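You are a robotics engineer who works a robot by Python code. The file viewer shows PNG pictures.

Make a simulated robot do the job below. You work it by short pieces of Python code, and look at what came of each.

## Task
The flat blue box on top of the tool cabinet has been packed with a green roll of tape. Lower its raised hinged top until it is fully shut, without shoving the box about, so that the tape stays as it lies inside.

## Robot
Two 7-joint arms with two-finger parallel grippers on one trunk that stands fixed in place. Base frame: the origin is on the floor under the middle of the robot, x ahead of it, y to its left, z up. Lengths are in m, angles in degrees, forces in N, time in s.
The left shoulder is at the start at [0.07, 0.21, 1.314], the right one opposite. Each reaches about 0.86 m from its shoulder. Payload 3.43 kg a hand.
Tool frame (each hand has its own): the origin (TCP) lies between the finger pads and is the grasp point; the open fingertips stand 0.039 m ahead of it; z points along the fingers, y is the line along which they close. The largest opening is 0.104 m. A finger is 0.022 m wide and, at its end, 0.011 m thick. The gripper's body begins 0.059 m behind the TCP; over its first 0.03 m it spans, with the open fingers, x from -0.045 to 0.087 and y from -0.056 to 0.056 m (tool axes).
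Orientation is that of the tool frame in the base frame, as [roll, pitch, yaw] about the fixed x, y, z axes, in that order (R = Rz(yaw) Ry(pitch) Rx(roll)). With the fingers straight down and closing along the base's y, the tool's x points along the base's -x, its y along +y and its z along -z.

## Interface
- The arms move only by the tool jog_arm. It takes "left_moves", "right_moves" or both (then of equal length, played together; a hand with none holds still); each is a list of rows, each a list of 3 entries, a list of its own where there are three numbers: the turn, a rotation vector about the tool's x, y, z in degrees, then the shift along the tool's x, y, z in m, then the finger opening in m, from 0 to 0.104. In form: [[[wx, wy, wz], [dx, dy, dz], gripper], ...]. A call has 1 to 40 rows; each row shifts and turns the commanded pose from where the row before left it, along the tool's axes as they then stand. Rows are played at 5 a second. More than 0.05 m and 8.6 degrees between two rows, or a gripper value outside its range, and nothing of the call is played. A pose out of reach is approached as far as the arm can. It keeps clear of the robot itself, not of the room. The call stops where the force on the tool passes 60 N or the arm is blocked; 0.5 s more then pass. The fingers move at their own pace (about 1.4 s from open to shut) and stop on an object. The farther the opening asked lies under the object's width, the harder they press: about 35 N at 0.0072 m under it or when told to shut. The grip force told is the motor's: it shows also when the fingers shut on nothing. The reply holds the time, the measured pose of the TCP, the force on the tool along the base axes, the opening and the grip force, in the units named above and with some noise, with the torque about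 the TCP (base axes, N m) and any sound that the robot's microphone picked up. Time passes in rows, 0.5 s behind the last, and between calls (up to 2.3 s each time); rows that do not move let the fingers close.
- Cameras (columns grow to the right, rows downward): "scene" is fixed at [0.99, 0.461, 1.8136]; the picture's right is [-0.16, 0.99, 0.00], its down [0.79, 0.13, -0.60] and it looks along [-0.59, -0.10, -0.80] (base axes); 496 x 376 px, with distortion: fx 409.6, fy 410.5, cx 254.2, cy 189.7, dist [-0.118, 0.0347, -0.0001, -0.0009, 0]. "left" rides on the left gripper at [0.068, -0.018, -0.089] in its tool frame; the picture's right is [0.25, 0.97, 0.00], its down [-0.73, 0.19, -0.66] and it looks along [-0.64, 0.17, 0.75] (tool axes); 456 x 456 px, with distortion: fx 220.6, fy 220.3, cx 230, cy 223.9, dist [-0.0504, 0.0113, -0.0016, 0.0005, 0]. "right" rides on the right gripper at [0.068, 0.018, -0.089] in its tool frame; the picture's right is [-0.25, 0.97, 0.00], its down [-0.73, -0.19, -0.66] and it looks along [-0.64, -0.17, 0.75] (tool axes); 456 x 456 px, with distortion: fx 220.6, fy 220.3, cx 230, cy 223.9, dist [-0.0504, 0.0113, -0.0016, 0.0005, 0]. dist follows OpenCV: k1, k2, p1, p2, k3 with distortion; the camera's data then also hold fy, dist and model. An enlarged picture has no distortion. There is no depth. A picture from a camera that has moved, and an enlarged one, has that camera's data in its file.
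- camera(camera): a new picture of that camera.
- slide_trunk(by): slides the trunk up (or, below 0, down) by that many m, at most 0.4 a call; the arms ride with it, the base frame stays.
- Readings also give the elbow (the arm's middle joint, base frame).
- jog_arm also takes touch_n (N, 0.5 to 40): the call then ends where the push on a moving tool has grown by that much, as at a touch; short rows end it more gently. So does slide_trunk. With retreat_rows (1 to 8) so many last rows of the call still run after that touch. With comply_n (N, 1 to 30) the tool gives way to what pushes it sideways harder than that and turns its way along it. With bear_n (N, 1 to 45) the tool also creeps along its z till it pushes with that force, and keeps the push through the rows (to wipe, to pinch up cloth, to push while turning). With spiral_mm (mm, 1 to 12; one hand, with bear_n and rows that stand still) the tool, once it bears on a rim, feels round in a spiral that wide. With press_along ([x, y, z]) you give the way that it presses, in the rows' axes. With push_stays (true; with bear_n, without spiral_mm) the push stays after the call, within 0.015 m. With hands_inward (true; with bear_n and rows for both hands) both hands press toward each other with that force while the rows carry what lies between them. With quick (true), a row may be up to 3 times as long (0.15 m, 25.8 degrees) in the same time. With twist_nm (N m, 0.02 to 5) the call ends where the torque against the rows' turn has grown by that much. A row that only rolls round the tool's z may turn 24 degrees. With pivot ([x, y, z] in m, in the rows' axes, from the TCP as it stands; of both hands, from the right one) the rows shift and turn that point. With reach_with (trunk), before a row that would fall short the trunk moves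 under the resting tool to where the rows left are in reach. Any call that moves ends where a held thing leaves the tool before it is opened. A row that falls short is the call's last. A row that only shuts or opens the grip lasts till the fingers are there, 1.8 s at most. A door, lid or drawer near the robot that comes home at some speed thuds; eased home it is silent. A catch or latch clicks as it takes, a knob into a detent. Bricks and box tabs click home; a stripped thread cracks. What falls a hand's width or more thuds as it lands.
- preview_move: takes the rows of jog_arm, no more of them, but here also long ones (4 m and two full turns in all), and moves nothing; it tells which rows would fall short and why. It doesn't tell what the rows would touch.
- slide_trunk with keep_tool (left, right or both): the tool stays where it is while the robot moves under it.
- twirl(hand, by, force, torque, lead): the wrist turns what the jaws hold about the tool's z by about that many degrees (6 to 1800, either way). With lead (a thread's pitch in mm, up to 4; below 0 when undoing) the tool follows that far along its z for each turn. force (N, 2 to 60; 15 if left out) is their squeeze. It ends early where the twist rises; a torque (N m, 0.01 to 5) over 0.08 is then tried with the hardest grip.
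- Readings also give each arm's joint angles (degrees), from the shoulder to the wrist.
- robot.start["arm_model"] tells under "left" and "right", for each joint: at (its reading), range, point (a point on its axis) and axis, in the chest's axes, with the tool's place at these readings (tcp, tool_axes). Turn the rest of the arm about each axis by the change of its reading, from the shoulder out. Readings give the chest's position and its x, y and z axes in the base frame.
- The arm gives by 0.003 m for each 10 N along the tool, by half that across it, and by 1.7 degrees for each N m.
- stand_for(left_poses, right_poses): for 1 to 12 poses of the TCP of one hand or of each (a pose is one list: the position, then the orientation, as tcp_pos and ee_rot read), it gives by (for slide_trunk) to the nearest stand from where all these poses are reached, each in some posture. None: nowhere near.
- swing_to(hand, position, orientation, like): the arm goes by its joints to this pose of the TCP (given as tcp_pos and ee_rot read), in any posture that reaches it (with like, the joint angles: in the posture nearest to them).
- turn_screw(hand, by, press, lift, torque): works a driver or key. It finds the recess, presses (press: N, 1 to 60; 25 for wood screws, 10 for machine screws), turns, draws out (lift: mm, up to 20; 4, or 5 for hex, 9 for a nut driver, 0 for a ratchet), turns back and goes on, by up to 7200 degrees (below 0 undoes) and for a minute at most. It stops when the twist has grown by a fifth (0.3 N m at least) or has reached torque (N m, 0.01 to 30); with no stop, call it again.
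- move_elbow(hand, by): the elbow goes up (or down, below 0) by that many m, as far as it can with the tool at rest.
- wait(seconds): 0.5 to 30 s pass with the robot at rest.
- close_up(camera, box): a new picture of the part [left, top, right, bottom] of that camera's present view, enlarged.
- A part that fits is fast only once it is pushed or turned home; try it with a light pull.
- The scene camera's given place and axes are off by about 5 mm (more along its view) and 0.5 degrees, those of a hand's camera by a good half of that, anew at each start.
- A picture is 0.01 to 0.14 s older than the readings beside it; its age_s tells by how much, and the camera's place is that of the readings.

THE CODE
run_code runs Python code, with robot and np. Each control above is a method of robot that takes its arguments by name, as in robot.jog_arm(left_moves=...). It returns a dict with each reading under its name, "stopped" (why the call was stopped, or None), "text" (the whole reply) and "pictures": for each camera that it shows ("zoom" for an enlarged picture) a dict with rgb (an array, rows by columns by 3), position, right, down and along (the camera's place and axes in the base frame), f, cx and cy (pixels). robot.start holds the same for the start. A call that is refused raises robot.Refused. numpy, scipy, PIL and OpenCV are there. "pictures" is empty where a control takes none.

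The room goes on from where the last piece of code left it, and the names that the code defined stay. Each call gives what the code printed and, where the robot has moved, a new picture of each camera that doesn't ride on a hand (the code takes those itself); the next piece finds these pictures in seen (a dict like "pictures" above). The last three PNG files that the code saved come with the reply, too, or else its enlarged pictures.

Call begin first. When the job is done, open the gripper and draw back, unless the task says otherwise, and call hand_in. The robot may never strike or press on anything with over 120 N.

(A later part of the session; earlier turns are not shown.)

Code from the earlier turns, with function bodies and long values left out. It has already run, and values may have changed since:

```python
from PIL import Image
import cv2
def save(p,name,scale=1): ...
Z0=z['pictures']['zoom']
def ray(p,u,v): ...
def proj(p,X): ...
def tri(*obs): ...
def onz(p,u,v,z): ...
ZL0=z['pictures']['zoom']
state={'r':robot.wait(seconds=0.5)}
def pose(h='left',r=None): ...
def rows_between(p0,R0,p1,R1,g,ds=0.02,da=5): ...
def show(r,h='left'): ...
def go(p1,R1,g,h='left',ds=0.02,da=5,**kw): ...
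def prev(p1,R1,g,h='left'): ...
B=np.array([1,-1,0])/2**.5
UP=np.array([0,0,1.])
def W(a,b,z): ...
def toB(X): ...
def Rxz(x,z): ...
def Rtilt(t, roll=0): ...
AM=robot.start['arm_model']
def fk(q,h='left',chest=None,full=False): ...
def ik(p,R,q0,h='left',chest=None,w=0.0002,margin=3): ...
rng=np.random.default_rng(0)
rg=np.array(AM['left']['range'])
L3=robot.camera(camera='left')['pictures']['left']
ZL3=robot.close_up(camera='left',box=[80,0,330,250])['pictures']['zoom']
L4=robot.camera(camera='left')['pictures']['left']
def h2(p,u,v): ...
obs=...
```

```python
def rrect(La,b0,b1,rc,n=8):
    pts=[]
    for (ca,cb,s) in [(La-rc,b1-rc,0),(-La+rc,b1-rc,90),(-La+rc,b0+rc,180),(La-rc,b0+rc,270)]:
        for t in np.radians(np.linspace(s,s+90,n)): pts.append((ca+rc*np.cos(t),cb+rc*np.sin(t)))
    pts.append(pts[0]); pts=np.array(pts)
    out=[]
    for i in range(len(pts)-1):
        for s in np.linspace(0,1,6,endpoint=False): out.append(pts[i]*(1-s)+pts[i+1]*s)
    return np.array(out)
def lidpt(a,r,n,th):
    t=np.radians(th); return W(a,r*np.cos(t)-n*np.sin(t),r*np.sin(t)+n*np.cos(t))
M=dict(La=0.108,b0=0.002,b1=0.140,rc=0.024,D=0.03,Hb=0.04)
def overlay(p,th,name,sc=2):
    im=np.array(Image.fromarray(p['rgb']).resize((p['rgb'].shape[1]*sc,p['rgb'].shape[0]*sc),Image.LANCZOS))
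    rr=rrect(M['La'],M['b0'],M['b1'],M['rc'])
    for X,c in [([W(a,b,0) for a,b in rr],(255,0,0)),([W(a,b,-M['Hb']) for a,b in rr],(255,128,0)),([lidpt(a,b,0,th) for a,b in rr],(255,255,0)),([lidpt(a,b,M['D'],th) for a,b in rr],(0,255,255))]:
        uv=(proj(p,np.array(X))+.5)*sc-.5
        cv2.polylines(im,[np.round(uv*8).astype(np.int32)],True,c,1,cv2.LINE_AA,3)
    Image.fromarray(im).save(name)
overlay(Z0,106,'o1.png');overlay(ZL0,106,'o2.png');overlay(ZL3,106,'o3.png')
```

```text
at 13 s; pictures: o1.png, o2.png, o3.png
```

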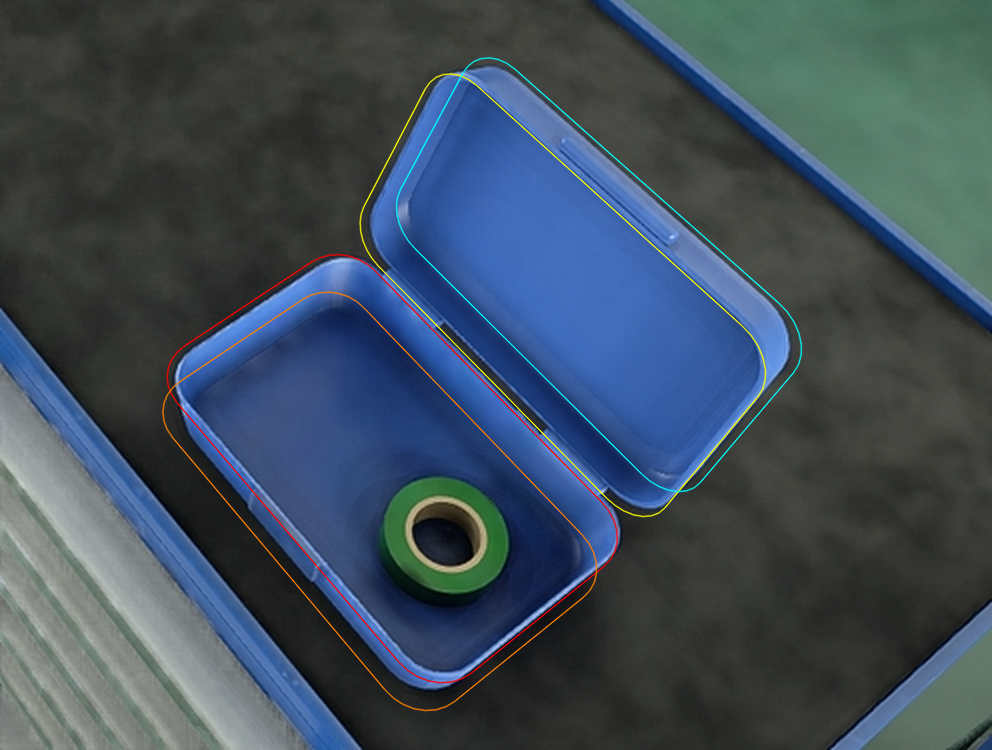

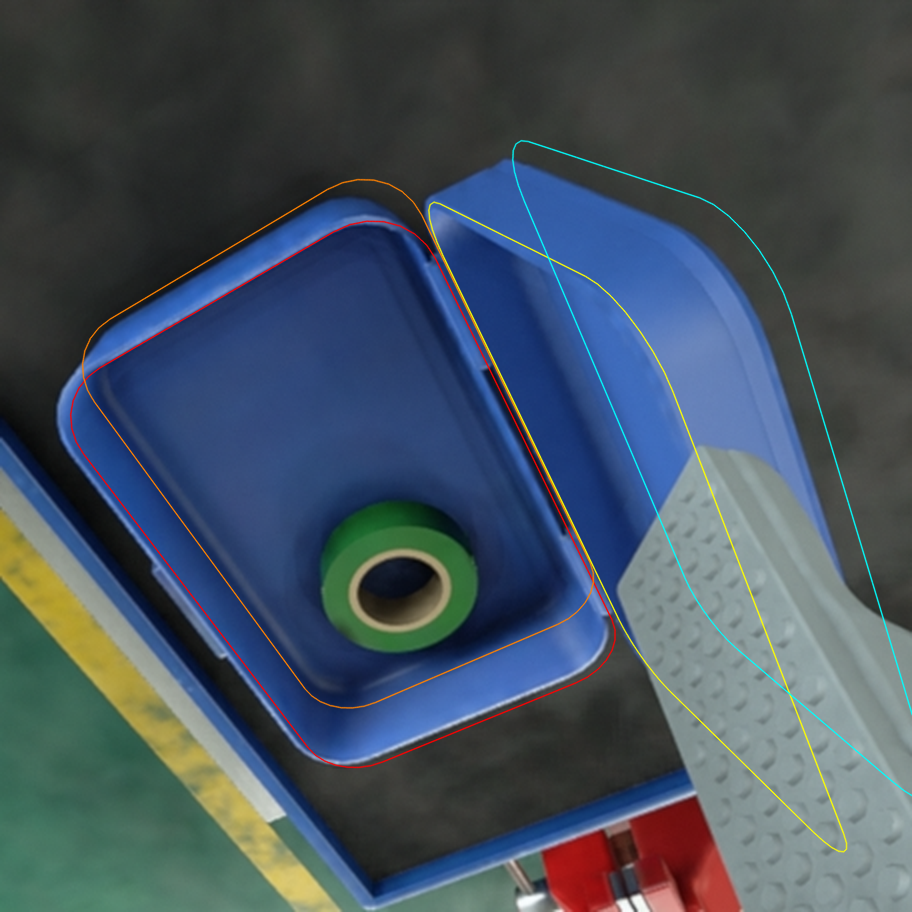

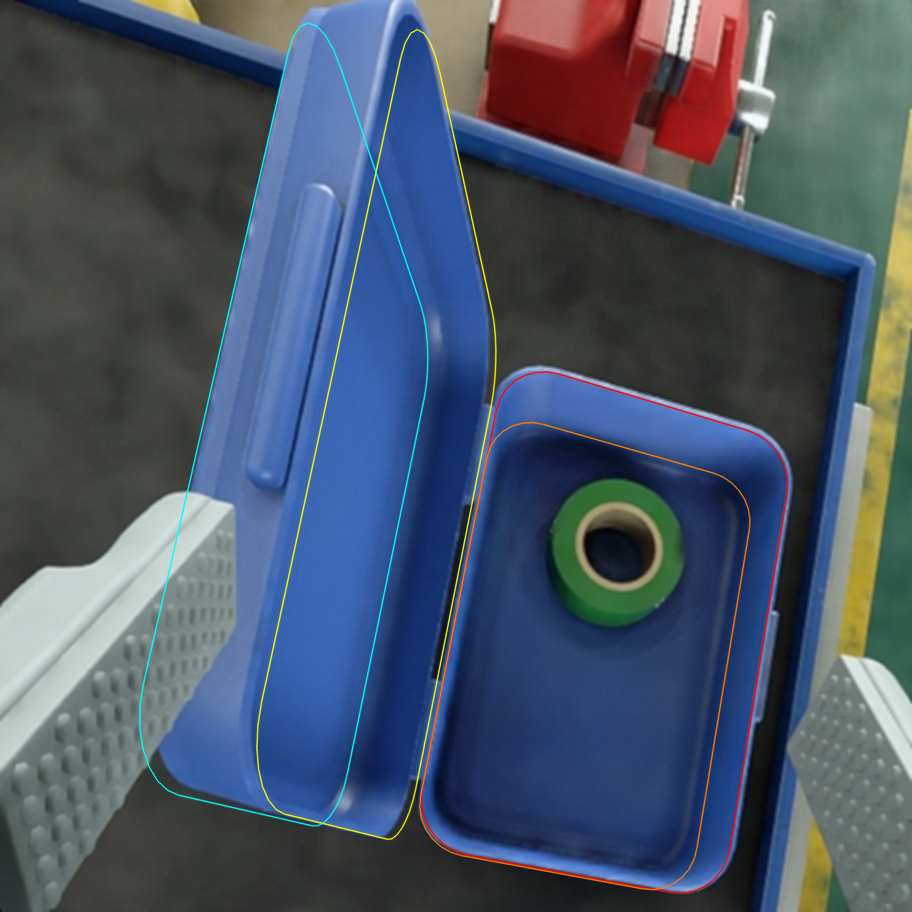

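```python
RL=0.142
def hand(th,rho,e,gap,w,t=45,a=-0.055):
    # Q: leading corner of the front finger's pad
    r=np.radians(rho); u=np.sin(r)*B+np.cos(r)*UP; v=np.cos(r)*B-np.sin(r)*UP
    Q=lidpt(a,RL,0,th)-u*e+v*gap
    R=Rtilt(t,rho)
    return Q-v*w/2-R[:,2]*0.039+R[:,0]*0.011,R,w
def path_rows(wps,ds=0.02,da=5,start=None):
    p0,R0=start or pose(); rows=[]
    for p,R,g in wps:
        rows+=rows_between(p0,R0,p,R,g,ds,da); p0,R0=p,R
    return rows
wps=[hand(106.5,-16,-0.04,0.02,0.066),hand(106.5,-16,0.025,0.02,0.066)]+[hand(th,min(90-th,55),0.025 if th>30 else 0.012,0.006,0.04) for th in (106,90,75,60,45,30,15,3)]
print(robot.preview_move(left_moves=path_rows(wps,0.1,20))['text'])
for dz in (0,-0.1,-0.2):
    q=np.array(state['r']['left_joint angles']); ch=np.array(state['r']['chest position'])+[0,0,dz]
    print(dz)
    for p,R,g in wps:
        q,e=ik(p,R,q,chest=ch); print(toB(p),q.round(0),round(e,4),fk(q,chest=ch,full=True)[2][3])
```

```text
left hand would fall short: row 9 (row 9: joint 3, 5 at its end (1 is at the shoulder); short by 0.04 m and 10.0 degrees; another posture of the arm reaches the last pose; with reach_with the robot looks for a place from which the rows are in reach)
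0
[-0.0748 -0.0736  0.205 ] [ 12. 113. -47. 113. -16. -24. -29.] 0.0001 [0.0641 0.5449 1.5328]
[-0.0748 -0.0557  0.1425] [ 10. 103. -47. 110. -14. -30. -35.] 0.0 [0.0798 0.5603 1.4733]
[-0.0748 -0.0555  0.1426] [ 10. 103. -47. 110. -14. -30. -35.] 0.0 [0.0798 0.5603 1.4731]
[-0.0748 -0.014   0.1524] [ 32.  84. -38. 110. -63. -47. -33.] 0.0 [0.1192 0.5602 1.3783]
[-0.0748  0.0259  0.1508] [  96.   68. -110.  104.  -81.  -48.  -12.] 0.0 [0.2306 0.5269 1.4188]
[-0.0748  0.0641  0.1389] [ 105.   44. -140.   96.  -81.  -37.    1.] 0.0 [0.3364 0.4404 1.4608]
[-0.0748  0.0978  0.1176] [  99.   31. -144.   83.  -81.  -28.   -5.] 0.0812 [0.3837 0.3753 1.4385]
[-0.0748  0.1341  0.0959] [  92.   22. -144.   70.  -81.  -24.  -14.] 0.154 [0.4053 0.3278 1.4036]
[-0.0748  0.1483  0.0616] [  84.   17. -144.   57.  -81.  -23.  -16.] 0.0896 [0.4109 0.2931 1.3557]
[-0.0748  0.1529  0.0323] [  76.   11. -144.   42.  -81.  -23.  -20.] 0.0141 [0.4051 0.261  1.3058]
-0.1
[-0.0748 -0.0736  0.205 ] [  9. 129. -41. 115. -17. -12. -19.] 0.0 [0.0597 0.4993 1.5204]
[-0.0748 -0.0557  0.1425] [  3. 120. -39. 115. -16. -22. -21.] 0.0 [0.0834 0.5254 1.4774]
[-0.0748 -0.0555  0.1426] [  3. 120. -39. 115. -16. -22. -21.] 0.0 [0.0835 0.5253 1.4774]
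[-0.0748 -0.014   0.1524] [-22. 135. -18. 116. -28. -25.  -7.] 0.0 [0.1868 0.4685 1.5281]
[-0.0748  0.0259  0.1508] [-37. 144.  -3. 113. -46. -23.   3.] 0.0 [0.2656 0.4189 1.5247]
[-0.0748  0.0641  0.1389] [-53. 144.  21. 104. -74. -22.   2.] 0.0 [0.3209 0.409  1.4681]
[-0.0748  0.0978  0.1176] [-62. 144.  32.  97. -81. -25.  -9.] 0.1732 [0.3442 0.4047 1.4291]
[-0.0748  0.1341  0.0959] [-63. 144.  34.  98. -76. -26. -18.] 0.4104 [0.3458 0.4041 1.4262]
[-0.0748  0.1483  0.0616] [-63. 144.  29.  98. -65. -26. -21.] 0.5262 [0.3452 0.4059 1.4245]
[-0.0748  0.1529  0.0323] [-63. 144.  24.  99. -55. -25. -23.] 0.6161 [0.3445 0.4078 1.4227]
-0.2
[-0.0748 -0.0736  0.205 ] [ 19. 131. -29. 110. -36.   0. -19.] 0.0 [0.0224 0.4884 1.4301]
[-0.0748 -0.0557  0.1425] [ 16. 125. -30. 114. -34. -10. -18.] 0.0 [0.0424 0.5102 1.4024]
[-0.0748 -0.0555  0.1426] [ 16. 125. -30. 114. -34. -10. -18.] 0.0 [0.0426 0.5102 1.4025]
[-0.0748 -0.014   0.1524] [ -7. 137. -14. 114. -40. -12.  -9.] 0.0 [0.131  0.4566 1.4627]
[-0.0748  0.0259  0.1508] [-23. 144.   0. 111. -55. -11.  -5.] 0.0 [0.2077 0.4177 1.4675]
[-0.0748  0.0641  0.1389] [-40. 144.  22. 104. -79. -14.  -8.] 0.0 [0.2781 0.4085 1.4228]
[-0.0748  0.0978  0.1176] [-46. 144.  29. 102. -81. -18. -16.] 0.2121 [0.3013 0.406  1.3994]
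[-0.0748  0.1341  0.0959] [-52. 144.  34.  99. -81. -22. -24.] 0.3868 [0.3195 0.4039 1.3767]
[-0.0748  0.1483  0.0616] [-58. 144.  38.  97. -81. -25. -23.] 0.4013 [0.3361 0.4026 1.3496]
[-0.0748  0.1529  0.0323] [-63. 144.  40.  95. -81. -27. -22.] 0.4008 [0.3462 0.402  1.3287]
at 13 s; pictures: scene
```

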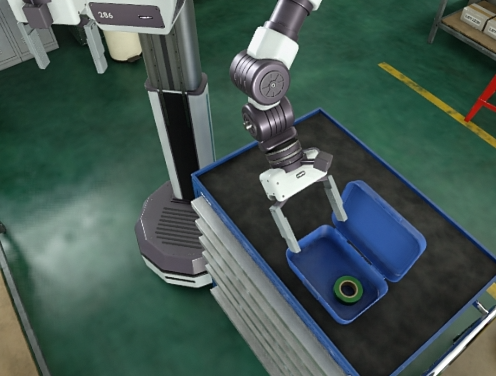

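```python
import time
def mkfast(h='left'):
    m=AM[h]; P=np.array(m['point']); AX=np.array(m['axis']); AX/=np.linalg.norm(AX,axis=1)[:,None]; at=np.array(m['at'])
    K=np.array([[[0,-a[2],a[1]],[a[2],0,-a[0]],[-a[1],a[0],0]] for a in AX]); K2=K@K
    tcp=np.array(m['tcp']); TA=np.array(m['tool_axes']).T
    def f(q):
        d=np.radians(q-at); Rs=np.eye(3)+np.sin(d)[:,None,None]*K+(1-np.cos(d))[:,None,None]*K2
        Rm=np.eye(3);t=np.zeros(3);pts=np.zeros((7,3));ax=np.zeros((7,3))
        for i in range(7):
            pts[i]=Rm@P[i]+t; ax[i]=Rm@AX[i]; t=t+Rm@(P[i]-Rs[i]@P[i]); Rm=Rm@Rs[i]
        return Rm@tcp+t,Rm@TA,pts,ax
    return f
ff=mkfast(); mid=rg.mean(1); half=(rg[:,1]-rg[:,0])/2
def ik2(p,R,q,ch,it=40,k=0.3):
    q=np.array(q,float); p=p-ch
    for i in range(it):
        P,Rr,pts,ax=ff(q)
        e=np.r_[(p-P)*3,cv2.Rodrigues(R@Rr.T)[0][:,0]]
        J=np.vstack([3*np.cross(ax,P-pts).T,ax.T])
        Ji=J.T@np.linalg.inv(J@J.T+1e-3*np.eye(6))
        x=(q-mid)/half
        dq=Ji@e
        if i<it-6: dq=dq+(np.eye(7)-np.linalg.pinv(J)@J)@(-k*x**7)*0.3
        n=np.abs(dq).max()
        if n>0.3: dq*=0.3/n
        q=np.clip(q+np.degrees(dq),rg[:,0],rg[:,1])
    return q,np.linalg.norm(e),pts+ch
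FL=np.diag([-1,-1,1.])
t0=time.time()
ch0=np.array(state['r']['chest position'])
res=[]
for t in (30,45,60):
  for rf in (35,50):
    for flip in (0,1):
      for dz in (0,-0.15,-0.3):
        ch=ch0+[0,0,dz]; p,R,g=hand(3,rf,0.012,0,0.05,t=t)
        if flip: R=R@FL
        sols=[]
        for s in range(6):
            q,e,pts=ik2(p,R,rng.uniform(rg[:,0],rg[:,1])*0.7,ch,it=40)
            if e<0.005 and not any(np.abs(q-x).max()<25 for x in sols):
                sols.append(q); print(t,rf,flip,dz,q.round(0),'marg',(half-np.abs(q-mid)).min().round(0),'elbow',pts[3].round(2))
print(time.time()-t0)
```

```text
30 35 0 0 [  40.   33.  -45.   68.   34. -102. -162.] marg 10.0 elbow [0.29 0.39 1.19]
30 35 0 0 [ 63. -13.  70.  61.  59.   6.  89.] marg 10.0 elbow [0.39 0.16 1.26]
30 35 0 0 [ 80. -14. 114.  70.  23.  22.  60.] marg 9.0 elbow [0.41 0.15 1.34]
30 35 0 -0.15 [102. -17. 121.  84.  18.  26.  41.] marg 6.0 elbow [0.41 0.13 1.32]
30 35 0 -0.15 [ 107.   27. -140.   70.  -84.   -6.  -16.] marg 0.0 elbow [0.39 0.36 1.34]
30 35 0 -0.3 [ 94. -16.  67.  74.  74.  19.  60.] marg 7.0 elbow [0.42 0.14 1.15]
30 35 1 0 [ 58. -10.  57.  57.  67.  -2. -83.] marg 13.0 elbow [0.38 0.17 1.24]
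30 35 1 0 [  45.   29.  -19.   57.  -68. -101.   97.] marg 14.0 elbow [0.31 0.37 1.21]
30 35 1 0 [ 50.  -0.  20.  48.  83. -31. -65.] marg 1.0 elbow [0.36 0.22 1.21]
30 35 1 -0.15 [  78.  -18.   71.   76.   64.   10. -112.] marg 5.0 elbow [0.41 0.13 1.2 ]
30 35 1 -0.3 [  94.  -16.   68.   74.   73.   19. -121.] marg 7.0 elbow [0.42 0.14 1.15]
30 50 0 0 [ 69. -12.  91.  50.  43.  37.  77.] marg 11.0 elbow [0.4  0.16 1.29]
30 50 0 0 [ 64.  -5.  63.  31.  71.  22. 105.] marg 13.0 elbow [0.4  0.2  1.27]
30 50 0 0 [ 56.   5. -26.  12.  77. -60. 147.] marg 7.0 elbow [0.38 0.23 1.24]
30 50 0 -0.15 [ 75. -18.  70.  66.  64.  25.  72.] marg 5.0 elbow [0.41 0.13 1.19]
30 50 0 -0.3 [ 91. -18.  69.  68.  68.  32.  59.] marg 5.0 elbow [0.42 0.13 1.13]
30 50 1 0 [  46.   30.  -48.   58.   -4. -105.   46.] marg 10.0 elbow [0.31 0.37 1.21]
30 50 1 0 [ 52.  11. -47.  22.  76. -81. -27.] marg 8.0 elbow [0.36 0.26 1.22]
30 50 1 0 [ 57.  25. -41.  37. -66. -99.  99.] marg 16.0 elbow [0.36 0.34 1.25]
30 50 1 -0.15 [  71.  -15.   57.   61.   74.   18. -101.] marg 8.0 elbow [0.41 0.14 1.17]
30 50 1 -0.3 [  94.  -20.   77.   71.   60.   36. -126.] marg 3.0 elbow [0.41 0.12 1.15]
45 35 0 0 [ 75. -22. 113.  82.   7.   6.  62.] marg 1.0 elbow [0.39 0.1  1.31]
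45 35 0 0 [  37.   42.  -55.   81.   22.  -97. -139.] marg 18.0 elbow [0.25 0.43 1.2 ]
45 35 0 0 [ 53. -22.  69.  79.  40.  -2.  87.] marg 1.0 elbow [0.35 0.1  1.22]
45 35 0 0 [ 36.  40. -39.  80. -33. -97. -99.] marg 18.0 elbow [0.25 0.42 1.2 ]
45 35 0 -0.15 [ 109.   29. -143.   88.  -84.  -23.   -1.] marg 0.0 elbow [0.38 0.37 1.35]
45 35 0 -0.15 [ 54. -16.  37.  90.  74. -16.  76.] marg 7.0 elbow [0.36 0.13 1.08]
45 35 0 -0.3 [ 78. -20.  48.  94.  74.  -3.  54.] marg 3.0 elbow [0.41 0.11 1.06]
45 35 1 0 [ 38.  42. -59.  80.  32. -97.  33.] marg 18.0 elbow [0.26 0.43 1.2 ]
45 35 1 0 [ 49. -21.  60.  78.  47.  -5. -88.] marg 2.0 elbow [0.34 0.11 1.2 ]
45 35 1 0 [ 34.  -0.   8.  69.  77. -35. -61.] marg 7.0 elbow [0.29 0.21 1.14]
45 35 1 0 [  84.  -17.  134.   82.  -10.    6. -131.] marg 6.0 elbow [0.41 0.13 1.36]
45 35 1 -0.15 [  54.  -16.   36.   90.   75.  -16. -104.] marg 7.0 elbow [0.36 0.13 1.08]
45 35 1 -0.3 [  77.  -20.   46.   93.   76.   -4. -125.] marg 3.0 elbow [0.41 0.11 1.06]
45 50 0 0 [ 41.  -9.  26.  59.  70.  -7. 107.] marg 14.0 elbow [0.32 0.17 1.17]
45 50 0 0 [  45.   33.  -45.   64.  -58. -103.  -83.] marg 12.0 elbow [0.3  0.38 1.21]
45 50 0 0 [ 77. -19. 127.  73. -13.  22.  43.] marg 4.0 elbow [0.4  0.11 1.32]
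45 50 0 0 [  46.   38.  -73.   71.   29. -103. -148.] marg 12.0 elbow [0.29 0.41 1.22]
45 50 0 -0.3 [ 71. -19.  39.  88.  75.   4.  54.] marg 4.0 elbow [0.4  0.11 1.03]
45 50 1 0 [  45.   33.  -45.   65.  -55. -103.   94.] marg 12.0 elbow [0.3  0.39 1.21]
45 50 1 0 [ 41. -10.  29.  60.  68.  -5. -74.] marg 13.0 elbow [0.32 0.16 1.17]
45 50 1 0 [  46.   38.  -72.   71.   27. -103.   33.] marg 12.0 elbow [0.29 0.41 1.22]
45 50 1 -0.15 [  51.  -14.   28.   81.   77.   -7. -102.] marg 7.0 elbow [0.36 0.14 1.07]
45 50 1 -0.3 [  71.  -19.   38.   88.   76.    3. -125.] marg 4.0 elbow [0.4  0.11 1.03]
60 35 0 0 [ 26. -14.  31.  84.  46. -16. 114.] marg 9.0 elbow [0.25 0.14 1.11]
60 35 0 0 [  47.   46.  -92.   83.   56.  -92. -146.] marg 23.0 elbow [0.27 0.44 1.23]
60 35 0 0 [ 46.  50. -75.  88. -16. -92. -90.] marg 23.0 elbow [0.25 0.46 1.25]
60 35 0 0 [  78.   31. -127.   75.  -84.  -58.    4.] marg 0.0 elbow [0.38 0.37 1.33]
60 35 0 -0.15 [ 35.  -9.  18. 101.  72. -30.  89.] marg 12.0 elbow [0.3  0.16 0.99]
60 35 0 -0.15 [  74.   55. -109.  103.   60. -109. -152.] marg 6.0 elbow [0.28 0.48 1.19]
60 35 0 -0.3 [ 62. -18.  32. 108.  74. -22.  55.] marg 5.0 elbow [0.38 0.11 0.97]
60 35 1 0 [ 47.  45. -92.  82.  60. -92.  31.] marg 23.0 elbow [0.27 0.44 1.23]
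60 35 1 0 [ 21.  -3.  11.  82.  60. -26. -54.] marg 20.0 elbow [0.23 0.2  1.09]
60 35 1 -0.15 [  32.   41.  -18.  103.  -57. -109.   83.] marg 6.0 elbow [0.24 0.43 1.05]
60 35 1 -0.15 [ 35.  -9.  18. 101.  72. -30. -91.] marg 12.0 elbow [0.3  0.16 0.99]
60 35 1 -0.15 [  36.   50.  -36.  106.  -25. -106.   68.] marg 9.0 elbow [0.23 0.47 1.09]
60 35 1 -0.3 [  64.  -21.   37.  109.   69.  -20. -126.] marg 2.0 elbow [0.38 0.1  0.99]
60 50 0 0 [ 24.  -2.   6.  72.  67. -18. 118.] marg 17.0 elbow [0.24 0.2  1.1 ]
60 50 0 0 [ 29. -15.  32.  77.  48.  -3. 103.] marg 8.0 elbow [0.26 0.13 1.12]
60 50 0 0 [  53.   42. -102.   76.   52.  -99. -151.] marg 16.0 elbow [0.29 0.42 1.24]
60 50 0 0 [ 47.  42. -68.  77. -48. -99. -78.] marg 16.0 elbow [0.29 0.43 1.23]
60 50 0 -0.15 [  38.   41.  -29.   98.  -55. -115. -105.] marg 0.0 elbow [0.26 0.43 1.06]
60 50 0 -0.15 [ 35.  -9.  14.  96.  72. -21.  83.] marg 12.0 elbow [0.29 0.16 0.99]
60 50 0 -0.3 [ 57. -18.  27. 105.  71. -15.  52.] marg 5.0 elbow [0.37 0.11 0.95]
60 50 1 0 [ 50.  46. -84.  82.  -2. -99.  69.] marg 16.0 elbow [0.28 0.44 1.24]
60 50 1 0 [ 24.   5.  -7.  70.  74. -27. -56.] marg 10.0 elbow [0.24 0.24 1.1 ]
60 50 1 0 [ 30. -17.  37.  78.  45.  -2. -80.] marg 6.0 elbow [0.27 0.12 1.13]
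60 50 1 0 [  53.   40. -105.   73.   64. -100.   20.] marg 15.0 elbow [0.3  0.41 1.24]
60 50 1 -0.15 [  39.  -19.   30.   98.   58.  -13. -104.] marg 4.0 elbow [0.31 0.11 1.02]
60 50 1 -0.15 [  39.   44.  -35.   99.  -46. -114.   71.] marg 1.0 elbow [0.26 0.44 1.07]
60 50 1 -0.3 [  56.  -15.   23.  104.   75.  -16. -127.] marg 8.0 elbow [0.37 0.13 0.94]
4.561915397644043
at 13 s; pictures: none, as the robot has not moved
```

```python
def rho_of(th,rf): return np.interp(th,[0,20,106.5],[rf,rf,-10])
for t,rf in ((45,35),(55,40),(60,45)):
  for q in ([37,42,-50,81,0,-97,-120],[46,50,-75,88,-16,-92,-90],[24,-2,6,72,67,-18,118]):
    print(t,rf)
    for th in (3,15,30,45,60,75,90,106):
        p,R,g=hand(th,rho_of(th,rf),0.02,0.005,0.05,t=t)
        q,e,pts=ik2(p,R,q,ch0,it=25)
        print('  ',th,q.round(0),round(e,3),pts[3].round(2),pts[5].round(2))
```

```text
45 35
   3 [  35.   42.  -48.   81.   -4.  -95. -119.] 0.0 [0.25 0.43 1.2 ] [0.52 0.32 1.14]
   15 [  34.   43.  -42.   86.   -9.  -99. -120.] 0.0 [0.24 0.44 1.2 ] [0.52 0.32 1.17]
   30 [  28.   44.  -29.   94.  -11. -100. -122.] 0.0 [0.22 0.45 1.19] [0.5  0.34 1.21]
   45 [  20.   42.  -11.  102.  -13.  -98. -127.] 0.0 [0.19 0.44 1.17] [0.47 0.37 1.25]
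   60 [  14.   35.   10.  108.  -18.  -96. -134.] 0.0 [0.17 0.42 1.14] [0.43 0.41 1.28]
   75 [  15.   23.   33.  111.  -29.  -93. -143.] 0.0 [0.18 0.37 1.11] [0.39 0.45 1.29]
   90 [  26.   11.   59.  111.  -49.  -93. -152.] 0.0 [0.24 0.31 1.11] [0.35 0.49 1.29]
   106 [  45.    9.   89.  108.  -68.  -95. -163.] 0.0 [0.32 0.29 1.17] [0.31 0.53 1.28]
45 35
   3 [  35.   41.  -43.   80.  -22.  -95. -106.] 0.0 [0.25 0.43 1.2 ] [0.52 0.32 1.14]
   15 [  34.   41.  -36.   85.  -25.  -99. -108.] 0.0 [0.25 0.43 1.2 ] [0.52 0.32 1.17]
   30 [  28.   42.  -23.   93.  -26. -100. -113.] 0.0 [0.22 0.44 1.19] [0.5  0.34 1.21]
   45 [  20.   40.   -5.  101.  -27.  -99. -119.] 0.0 [0.19 0.43 1.17] [0.47 0.37 1.25]
   60 [  15.   33.   14.  107.  -30.  -96. -127.] 0.0 [0.17 0.41 1.14] [0.43 0.41 1.28]
   75 [  16.   22.   36.  111.  -39.  -94. -138.] 0.0 [0.18 0.36 1.11] [0.39 0.45 1.29]
   90 [  28.   11.   61.  111.  -54.  -93. -149.] 0.0 [0.24 0.31 1.12] [0.35 0.49 1.29]
   106 [  45.    9.   89.  108.  -69.  -95. -162.] 0.0 [0.32 0.29 1.17] [0.31 0.53 1.28]
45 35
   3 [ 35.  -5.  20.  70.  70. -26. 115.] 0.0 [0.3  0.19 1.14] [0.52 0.32 1.14]
   15 [ 37.  -8.  24.  76.  71. -25. 106.] 0.0 [0.31 0.17 1.15] [0.52 0.32 1.17]
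   30 [ 39.  -9.  30.  86.  71. -29.  96.] 0.0 [0.31 0.17 1.16] [0.5  0.34 1.21]
   45 [ 44. -10.  39.  96.  71. -36.  87.] 0.0 [0.33 0.16 1.18] [0.47 0.37 1.25]
   60 [ 51. -10.  51. 103.  71. -42.  75.] 0.0 [0.36 0.17 1.21] [0.43 0.41 1.28]
   75 [ 62.  -8.  67. 108.  71. -48.  60.] 0.0 [0.39 0.19 1.26] [0.39 0.45 1.29]
   90 [ 77.  -0.  87. 109.  71. -50.  40.] 0.0 [0.42 0.24 1.34] [0.35 0.49 1.29]
   106 [ 92.  15. 105. 107.  71. -48.  19.] 0.0 [0.4  0.33 1.42] [0.31 0.53 1.28]
55 40
   3 [  43.   46.  -70.   83.   -3.  -95. -110.] 0.0 [0.26 0.45 1.23] [0.5  0.3  1.11]
   15 [  42.   49.  -65.   88.   -5.  -98. -111.] 0.0 [0.25 0.46 1.23] [0.49 0.31 1.14]
   30 [  36.   53.  -54.   97.   -5.  -98. -113.] 0.0 [0.22 0.48 1.24] [0.47 0.32 1.18]
   45 [  24.   56.  -37.  105.   -2.  -94. -117.] 0.0 [0.18 0.49 1.23] [0.45 0.35 1.22]
   60 [   9.   54.  -13.  111.    1.  -89. -124.] 0.0 [0.13 0.49 1.21] [0.41 0.39 1.25]
   75 [  -1.   41.   14.  115.   -7.  -83. -133.] 0.0 [0.1  0.45 1.15] [0.37 0.43 1.26]
   90 [   7.   21.   44.  116.  -37.  -77. -137.] 0.0 [0.13 0.35 1.09] [0.33 0.47 1.26]
   106 [  24.   13.   75.  111.  -76.  -74. -131.] 0.0 [0.21 0.32 1.11] [0.29 0.51 1.25]
55 40
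   3 [ 42.  46. -65.  83. -20. -95. -97.] 0.0 [0.26 0.44 1.23] [0.5  0.3  1.11]
   15 [  40.   47.  -58.   88.  -22.  -98. -100.] 0.0 [0.25 0.45 1.23] [0.49 0.31 1.14]
   30 [  34.   51.  -46.   96.  -21.  -98. -103.] 0.0 [0.22 0.47 1.23] [0.47 0.32 1.18]
   45 [  23.   54.  -29.  105.  -18.  -95. -108.] 0.0 [0.18 0.49 1.22] [0.45 0.35 1.22]
   60 [   9.   52.   -8.  111.  -15.  -89. -114.] 0.0 [0.13 0.49 1.2 ] [0.41 0.39 1.25]
   75 [  -0.   41.   17.  115.  -21.  -83. -122.] 0.0 [0.1  0.45 1.15] [0.37 0.43 1.26]
   90 [   6.   23.   44.  116.  -43.  -77. -128.] 0.0 [0.12 0.37 1.1 ] [0.33 0.47 1.26]
   106 [  14.   18.   66.  111.  -73.  -69. -118.] 0.0 [0.16 0.35 1.1 ] [0.29 0.51 1.25]
55 40
   3 [ 26.  -4.  13.  75.  65. -23. 120.] 0.0 [0.25 0.19 1.11] [0.5  0.3  1.11]
   15 [ 27.  -5.  15.  81.  66. -24. 112.] 0.0 [0.26 0.18 1.11] [0.49 0.31 1.14]
   30 [ 28.  -6.  18.  91.  67. -30. 106.] 0.0 [0.26 0.18 1.12] [0.47 0.32 1.18]
   45 [ 29.  -6.  24. 101.  66. -40. 102.] 0.0 [0.27 0.19 1.12] [0.45 0.35 1.22]
   60 [ 31.  -5.  31. 108.  66. -50.  99.] 0.0 [0.28 0.2  1.12] [0.41 0.39 1.25]
   75 [ 33.  -2.  39. 113.  66. -61.  98.] 0.0 [0.28 0.21 1.13] [0.37 0.43 1.26]
   90 [ 33.   0.  49. 115.  58. -73. 104.] 0.0 [0.28 0.23 1.13] [0.33 0.47 1.26]
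   106 [ 45.  -1.  72. 114.  39. -81. 105.] 0.0 [0.33 0.23 1.17] [0.29 0.51 1.25]
60 45
   3 [  48.   47.  -82.   83.   -3.  -96. -105.] 0.0 [0.27 0.45 1.24] [0.49 0.3  1.1 ]
   15 [  48.   50.  -78.   88.   -6.  -98. -107.] 0.0 [0.26 0.46 1.25] [0.48 0.3  1.12]
   30 [  44.   55.  -70.   97.   -5.  -98. -108.] 0.0 [0.23 0.49 1.26] [0.46 0.32 1.17]
   45 [  35.   62.  -57.  106.    0.  -94. -110.] 0.0 [0.19 0.51 1.27] [0.44 0.35 1.2 ]
   60 [  18.   65.  -37.  112.    9.  -88. -116.] 0.0 [0.14 0.52 1.26] [0.4  0.38 1.23]
   75 [  -5.   57.   -4.  116.   11.  -80. -125.] 0.0 [0.08 0.51 1.22] [0.37 0.42 1.24]
   90 [ -10.   37.   27.  118.  -15.  -70. -126.] 0.0 [0.05 0.43 1.14] [0.33 0.46 1.25]
   106 [  -8.   28.   47.  115.  -40.  -59. -115.] 0.0 [0.05 0.4  1.11] [0.29 0.5  1.24]
60 45
   3 [ 47.  46. -77.  82. -20. -96. -93.] 0.0 [0.27 0.44 1.24] [0.49 0.3  1.1 ]
   15 [ 46.  49. -71.  88. -22. -99. -96.] 0.0 [0.26 0.46 1.24] [0.48 0.3  1.12]
   30 [ 41.  54. -62.  97. -20. -98. -98.] 0.0 [0.23 0.48 1.25] [0.46 0.32 1.17]
   45 [  32.   60.  -49.  105.  -15.  -94. -101.] 0.0 [0.19 0.51 1.26] [0.44 0.35 1.2 ]
   60 [  15.   64.  -30.  112.   -7.  -88. -105.] 0.0 [0.14 0.52 1.26] [0.4  0.38 1.23]
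   75 [  -5.   59.   -2.  116.   -5.  -80. -111.] 0.0 [0.08 0.51 1.23] [0.37 0.42 1.24]
   90 [ -14.   46.   24.  117.  -19.  -69. -111.] 0.0 [0.04 0.47 1.18] [0.33 0.46 1.25]
   106 [ -17.   37.   40.  115.  -33.  -57. -105.] 0.0 [0.01 0.44 1.15] [0.29 0.5  1.24]
60 45
   3 [ 23.  -3.  10.  75.  62. -19. 121.] 0.0 [0.24 0.2  1.1 ] [0.49 0.3  1.1 ]
   15 [ 24.  -4.  11.  81.  64. -21. 114.] 0.0 [0.24 0.19 1.1 ] [0.48 0.3  1.12]
   30 [ 23.  -4.  14.  92.  64. -28. 110.] 0.0 [0.24 0.19 1.1 ] [0.46 0.32 1.17]
   45 [ 23.  -3.  19. 102.  63. -38. 109.] 0.0 [0.24 0.2  1.1 ] [0.44 0.35 1.2 ]
   60 [ 23.  -2.  24. 109.  61. -49. 111.] 0.0 [0.24 0.21 1.1 ] [0.4  0.38 1.23]
   75 [ 22.   1.  32. 115.  53. -61. 120.] 0.0 [0.23 0.23 1.09] [0.37 0.42 1.24]
   90 [ 29.  -5.  57. 117.  21. -69. 133.] 0.0 [0.26 0.2  1.11] [0.33 0.46 1.25]
   106 [ 55.  -5.  98. 116. -17. -77. 132.] 0.0 [0.36 0.21 1.21] [0.29 0.5  1.24]
at 13 s; pictures: none, as the robot has not moved
```

```python
go(W(-0.09,0.02,0.23),Rtilt(50),0.066)
r=robot.move_elbow(hand='left',by=-0.35); state['r']=r; show(r)
T=50;RF=38
wps=[hand(106.5,-10,-0.04,0.02,0.066,t=T),hand(106.5,-10,0.025,0.02,0.066,t=T)]+[hand(th,rho_of(th,RF),0.02,0.006,0.05,t=T) for th in (106,90,75,60,45,30,15,3)]
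print(robot.preview_move(left_moves=path_rows(wps,0.1,20))['text'])
```

```text
t 15.0 stopped None pos [0.4717, 0.545, 1.227] rot [179.8, -50.1, 45.0] F [-0.4, 0.2, -0.1] T [-0.01, 0.02, 0.03] w 0.0663 gf 0.0 J [-29.1, 120.6, 5.0, 121.7, -52.1, -41.2, -1.4] el [0.1865, 0.5149, 1.5588]
   > left joints allow a turn about the tool's z of: [180.0, -170.0]
t 16.9 stopped None pos [0.4733, 0.5439, 1.2264] rot [-179.9, -50.0, 45.0] F [-0.2, -0.1, -0.8] T [0.04, -0.01, -0.03] w 0.0663 gf 0.1 J [-63.2, 100.9, 63.4, 120.1, -81.6, -45.9, -7.3] el [0.159, 0.5551, 1.4436]
   > left hand out of reach, approached as far as the arm can: row 1
every row is in reach
at 17 s; pictures: scene
```

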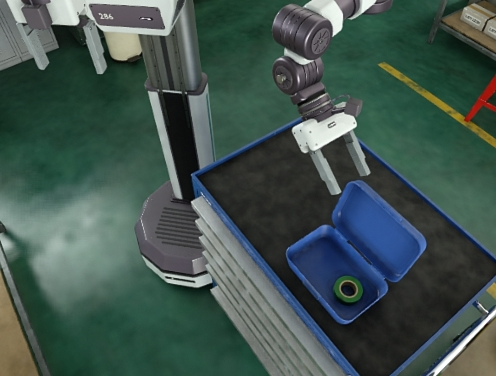

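```python
q=np.array([40,44,-60,82,-10,-95,-110.])
for th in (3,15,30,45,60,75,90,106):
    p,R,g=hand(th,rho_of(th,RF),0.02,0.005,0.05,t=T)
    q,e,pts=ik2(p,R,q,ch0,it=25,k=0.1)
    print('  ',th,q.round(0),round(e,3),pts[3].round(2),pts[5].round(2))
q106=q
for q0 in (q106,[-10,45,25,115,-20,-75,-115],[-20,70,10,115,-20,-65,-70]):
  q=q0
  for e_ in (0.02,-0.02,-0.06,-0.1):
    p,R,g=hand(106.5,-10,e_,0.02,0.066,t=T)
    q,e,pts=ik2(p,R,q,ch0,it=25,k=0.1)
    print('  ',e_,p,q.round(0),round(e,3),pts[3].round(2),pts[5].round(2))
```

```text
3 [  38.   44.  -57.   82.  -10.  -95. -110.] 0.0 [0.25 0.44 1.21] [0.51 0.31 1.13]
   15 [  37.   46.  -51.   87.  -12.  -98. -112.] 0.0 [0.25 0.45 1.22] [0.51 0.31 1.16]
   30 [  31.   48.  -39.   95.  -11.  -99. -116.] 0.0 [0.22 0.46 1.21] [0.49 0.33 1.2 ]
   45 [  21.   49.  -22.  104.   -8.  -96. -123.] 0.0 [0.18 0.47 1.2 ] [0.46 0.36 1.23]
   60 [  10.   44.   -1.  110.   -6.  -92. -132.] 0.0 [0.14 0.46 1.17] [0.42 0.4  1.26]
   75 [   6.   31.   22.  114.  -11.  -88. -145.] 0.0 [0.13 0.4  1.12] [0.38 0.43 1.28]
   90 [  16.   13.   50.  115.  -26.  -85. -160.] 0.0 [0.18 0.31 1.09] [0.34 0.48 1.28]
   106 [  41.    6.   87.  111.  -61.  -88. -167.] 0.0 [0.3  0.28 1.15] [0.3  0.52 1.27]
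   0.02 [0.4276 0.6069 1.1442] [  41.    6.   88.  110.  -67.  -88. -161.] 0.0 [0.3  0.28 1.15] [0.3  0.51 1.27]
   -0.02 [0.4226 0.6118 1.1836] [  54.    8.   94.  113.  -71.  -97. -169.] 0.0 [0.35 0.29 1.21] [0.3  0.52 1.31]
   -0.06 [0.4177 0.6167 1.223 ] [  63.   10.   97.  115.  -75. -105. -172.] 0.018 [0.38 0.3  1.26] [0.29 0.52 1.35]
   -0.1 [0.4128 0.6216 1.2624] [  71.   12.   96.  115.  -77. -112. -172.] 0.047 [0.39 0.31 1.3 ] [0.29 0.53 1.39]
   0.02 [0.4276 0.6069 1.1442] [  43.    8.   91.  109.  -80.  -89. -151.] 0.0 [0.31 0.29 1.16] [0.3  0.51 1.27]
   -0.02 [0.4226 0.6118 1.1836] [  55.    8.   96.  113.  -75.  -98. -167.] 0.0 [0.35 0.29 1.21] [0.3  0.52 1.31]
   -0.06 [0.4177 0.6167 1.223 ] [  63.   10.   97.  115.  -75. -105. -172.] 0.017 [0.38 0.3  1.26] [0.29 0.52 1.35]
   -0.1 [0.4128 0.6216 1.2624] [  71.   12.   96.  115.  -77. -112. -172.] 0.046 [0.39 0.31 1.3 ] [0.29 0.53 1.39]
   0.02 [0.4276 0.6069 1.1442] [-30.  65.  35. 112. -49. -48. -61.] 0.0 [0.02 0.54 1.29] [0.3  0.51 1.27]
   -0.02 [0.4226 0.6118 1.1836] [-31.  68.  43. 114. -60. -46. -53.] 0.0 [0.03 0.55 1.3 ] [0.3  0.52 1.31]
   -0.06 [0.4177 0.6167 1.223 ] [-33.  71.  51. 115. -70. -42. -46.] 0.0 [0.04 0.55 1.33] [0.29 0.52 1.35]
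   -0.1 [0.4128 0.6216 1.2624] [-35.  74.  60. 115. -78. -38. -41.] 0.0 [0.04 0.56 1.35] [0.29 0.53 1.39]
at 17 s; pictures: none, as the robot has not moved
```

```python
p,R,g=hand(106.5,-12,-0.03,0.02,0.066,t=T)
print(p,toB(p)); prev(p,R,g)
go(p,R,g,ds=0.012,da=3)
L5=robot.camera(camera='left')['pictures']['left']; overlay(L5,106.5,'l5.png')
```

```text
[0.4199 0.6145 1.1926] [-0.0778 -0.0662  0.1956]
every row is in reach
t 19.2 stopped None pos [0.4181, 0.6128, 1.1919] rot [161.6, -48.5, 59.1] F [-0.4, 0.1, -0.1] T [0.0, 0.0, 0.0] w 0.0663 gf 0.2 J [-48.5, 71.7, 54.3, 116.2, -54.4, -41.7, -47.8] el [0.0168, 0.5526, 1.3409]
   > left joints allow a turn about the tool's z of: [120.0, -230.0]
at 19 s; pictures: scene, l5.png
```

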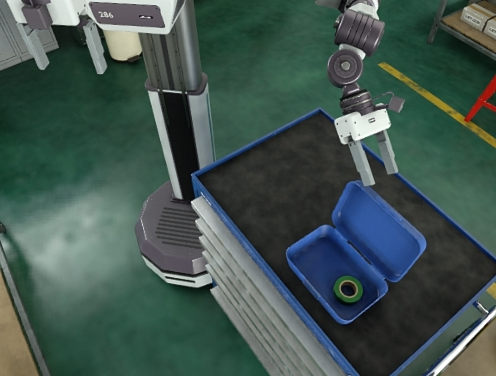

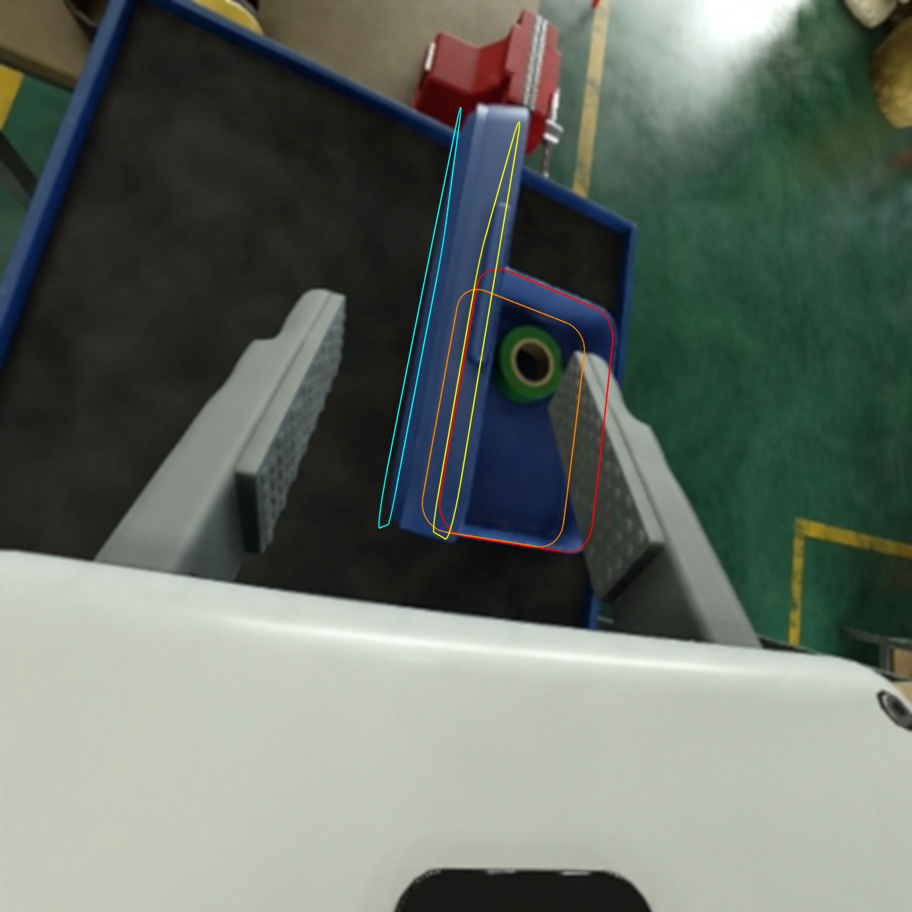

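```python
M['D']=0.027;M['b1']=0.142
p,R,g=hand(105,-12,0.025,0.02,0.066,t=T)
prev(p,R,g)
go(p,R,g,ds=0.006,da=3,touch_n=3)
L6=robot.camera(camera='left')['pictures']['left']; overlay(L6,105,'l6.png')
Z=robot.close_up(camera='scene',box=[270,135,445,335])['pictures']['zoom']; save(Z,'z.png',2)
```

```text
every row is in reach
t 22.4 stopped None pos [0.433, 0.6055, 1.1401] rot [161.6, -48.5, 58.9] F [-0.3, 0.0, -0.2] T [-0.05, -0.04, 0.0] w 0.0663 gf 0.0 J [-42.7, 71.5, 36.8, 113.0, -38.6, -45.0, -55.8] el [0.0221, 0.5548, 1.3295]
   > left joints allow a turn about the tool's z of: [120.0, -260.0]
at 22 s; pictures: scene, l6.png, z.png
```

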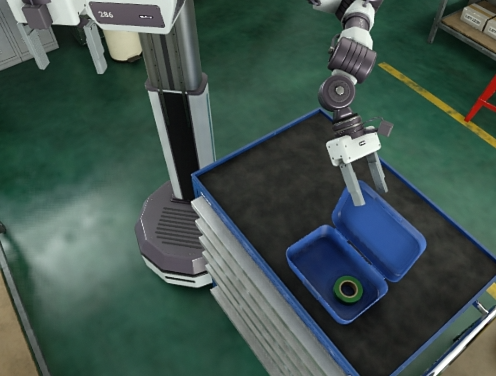

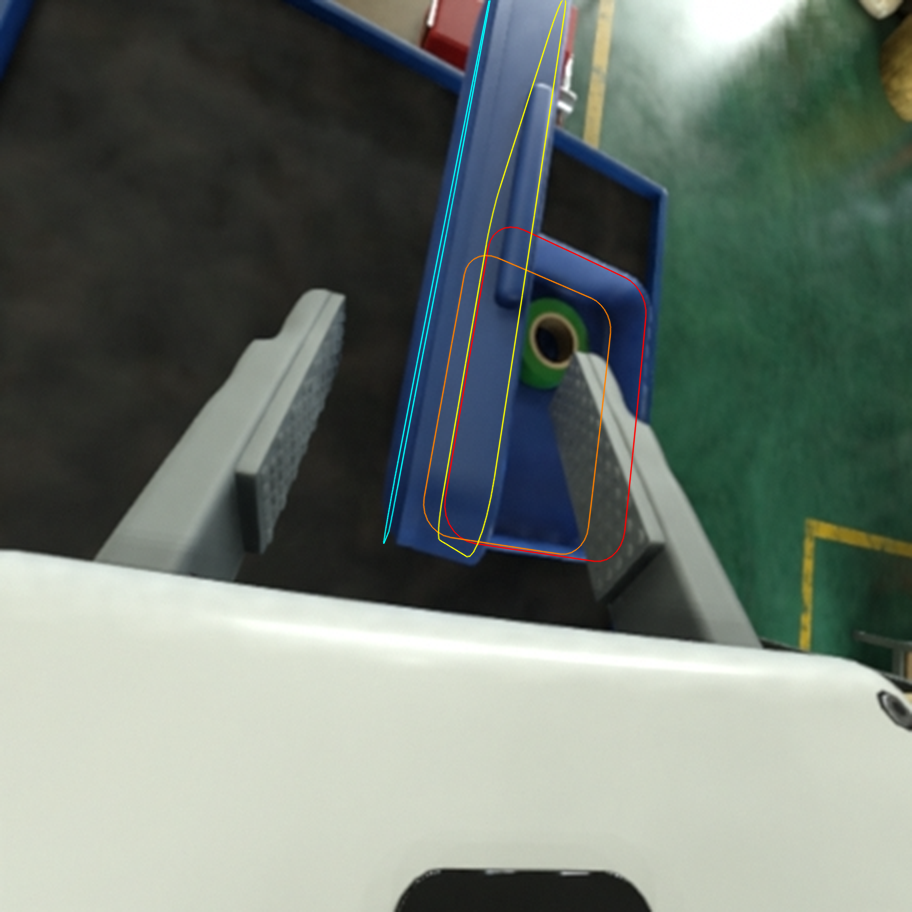

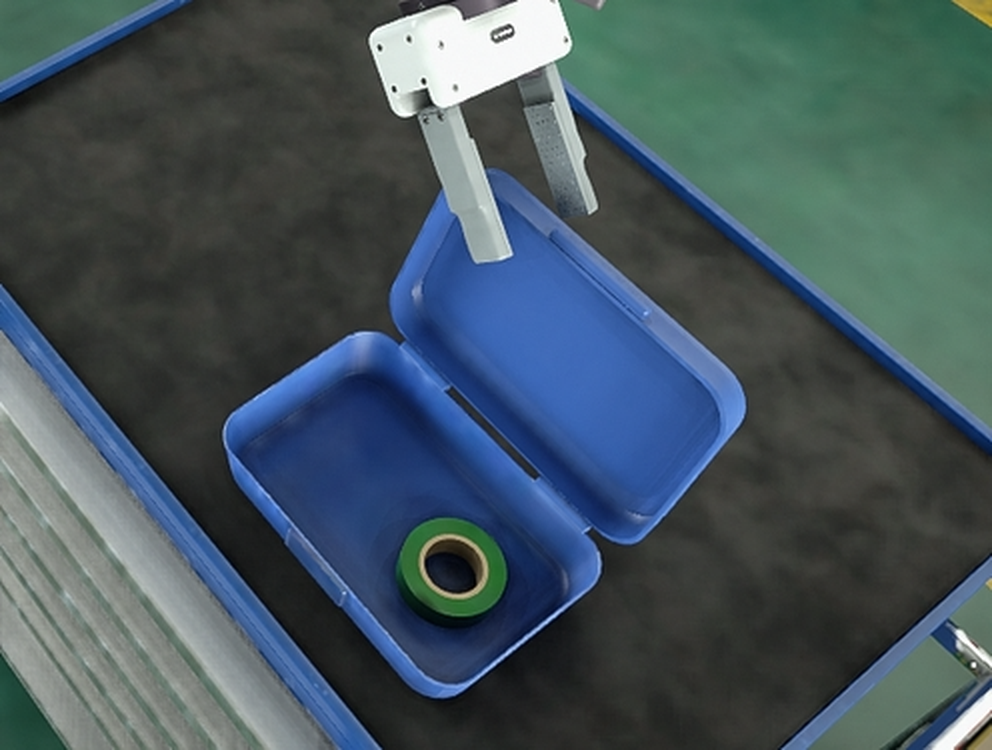

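```python
def rho_of(th,rf=RF): return float(np.interp(th,[0,25,105],[rf,rf,-12]))
def arcpose(th,e=0.025,play=0.012,gap=0.006):
    rho=rho_of(th); phi=np.radians(90-th-rho)
    w=(0.027+play+e*max(0,np.sin(phi)))/np.cos(phi)
    return hand(th,rho,e,gap,w,t=T)
def run(wps,ds=0.006,da=3,**kw):
    rows=path_rows(wps,ds,da)
    pv=robot.preview_move(left_moves=rows)['text']; print(len(rows),pv)
    if 'every row' not in pv: return
    r=robot.jog_arm(left_moves=rows,**kw); state['r']=r; show(r); return r
def look(th,box=[270,150,445,335]):
    global Lc,Zc
    Lc=robot.camera(camera='left')['pictures']['left']; overlay(Lc,th,'l.png')
    Zc=robot.close_up(camera='scene',box=box)['pictures']['zoom']; overlay(Zc,th,'z.png')
p,R,g=arcpose(105)
run([(p,R,0.052),(p,R,0.046),(p,R,g),(p,R,g)])
run([arcpose(th) for th in np.arange(103,86,-2)],touch_n=4)
look(89)
```

```text
4 every row is in reach
t 23.5 stopped None pos [0.4294, 0.6057, 1.1392] rot [161.7, -48.4, 58.9] F [-0.2, -0.4, 0.3] T [-0.01, 0.01, -0.04] w 0.0387 gf 0.1 J [-42.9, 71.1, 37.2, 113.5, -39.1, -45.2, -55.6] el [0.0204, 0.5526, 1.3265]
   > left joints allow a turn about the tool's z of: [120.0, -260.0]
10 every row is in reach
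t 26.3 stopped None pos [0.4612, 0.5712, 1.1475] rot [178.8, -50.4, 45.9] F [-0.2, 0.0, -0.4] T [0.0, 0.01, 0.0] w 0.0404 gf 0.0 J [-45.6, 99.8, 21.7, 115.2, -45.2, -51.7, -24.9] el [0.1413, 0.5596, 1.4429]
   > left joints allow a turn about the tool's z of: [180.0, -200.0]
at 26 s; pictures: scene, l.png, z.png
```

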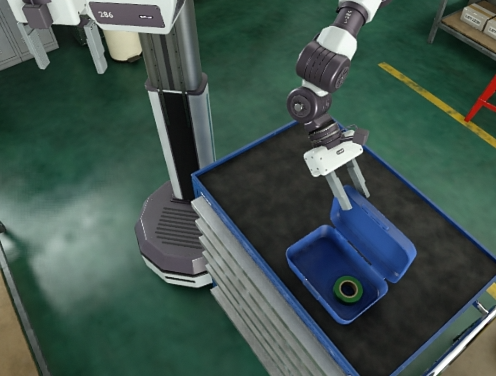

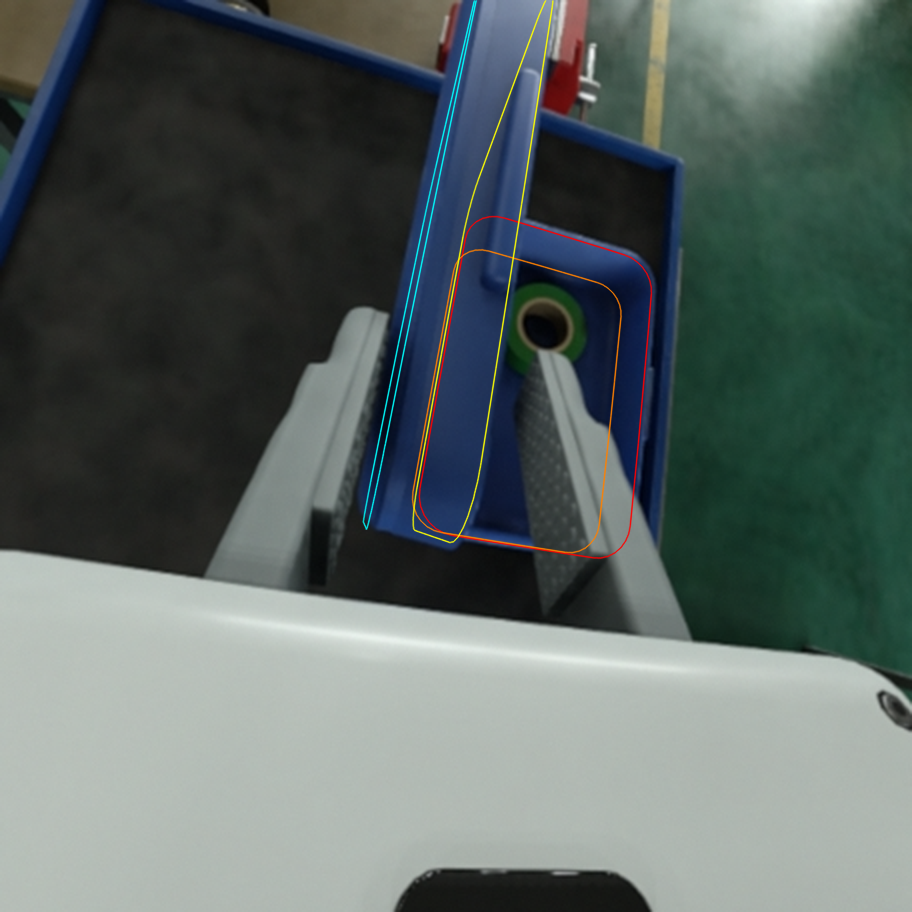

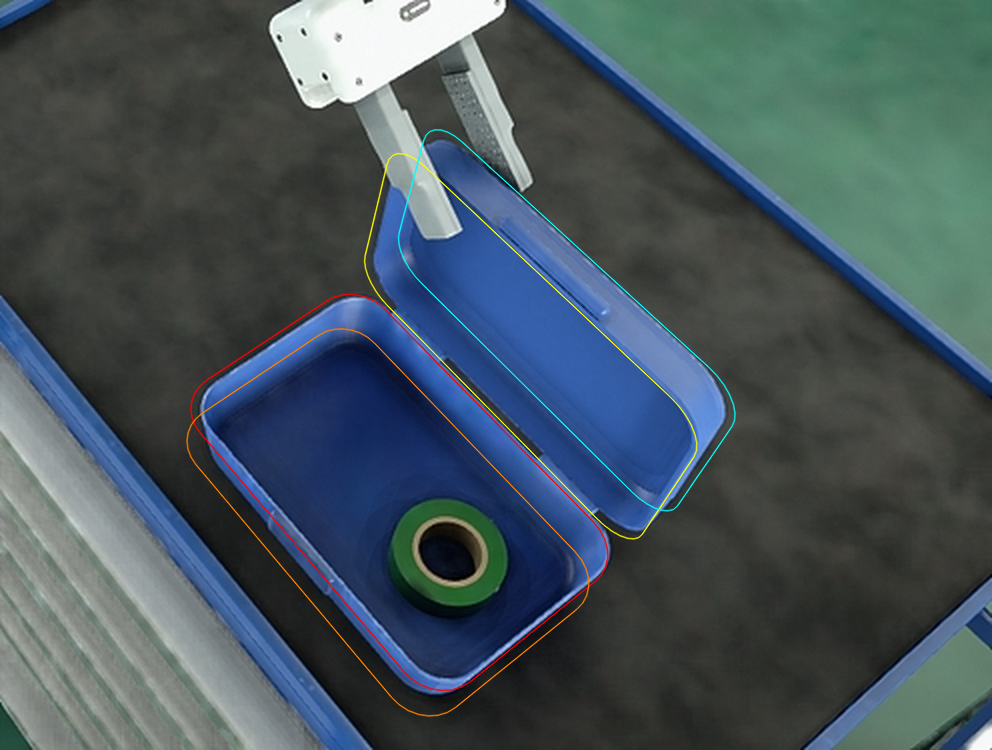

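```python
rows=path_rows([arcpose(th) for th in np.arange(84,2,-3)],0.02,5)
print(len(rows),robot.preview_move(left_moves=rows)['text'])
rows=path_rows([arcpose(th) for th in np.arange(85,54,-2)],0.006,3)
print(len(rows),robot.preview_move(left_moves=rows)['text'])
```

```text
28 left hand would fall short: row 12, 13, 14, 15, 16, 17, 18, 19, 20, 21, 22, 23, 24, 25, 26, 27, 28 (row 12: joint 1, 2 at its end (1 is at the shoulder); short by 0.006 m and 2.0 degrees; another posture of the arm reaches the last pose; with reach_with the robot looks for a place from which the rows are in reach)
16 every row is in reach
at 26 s; pictures: scene
```

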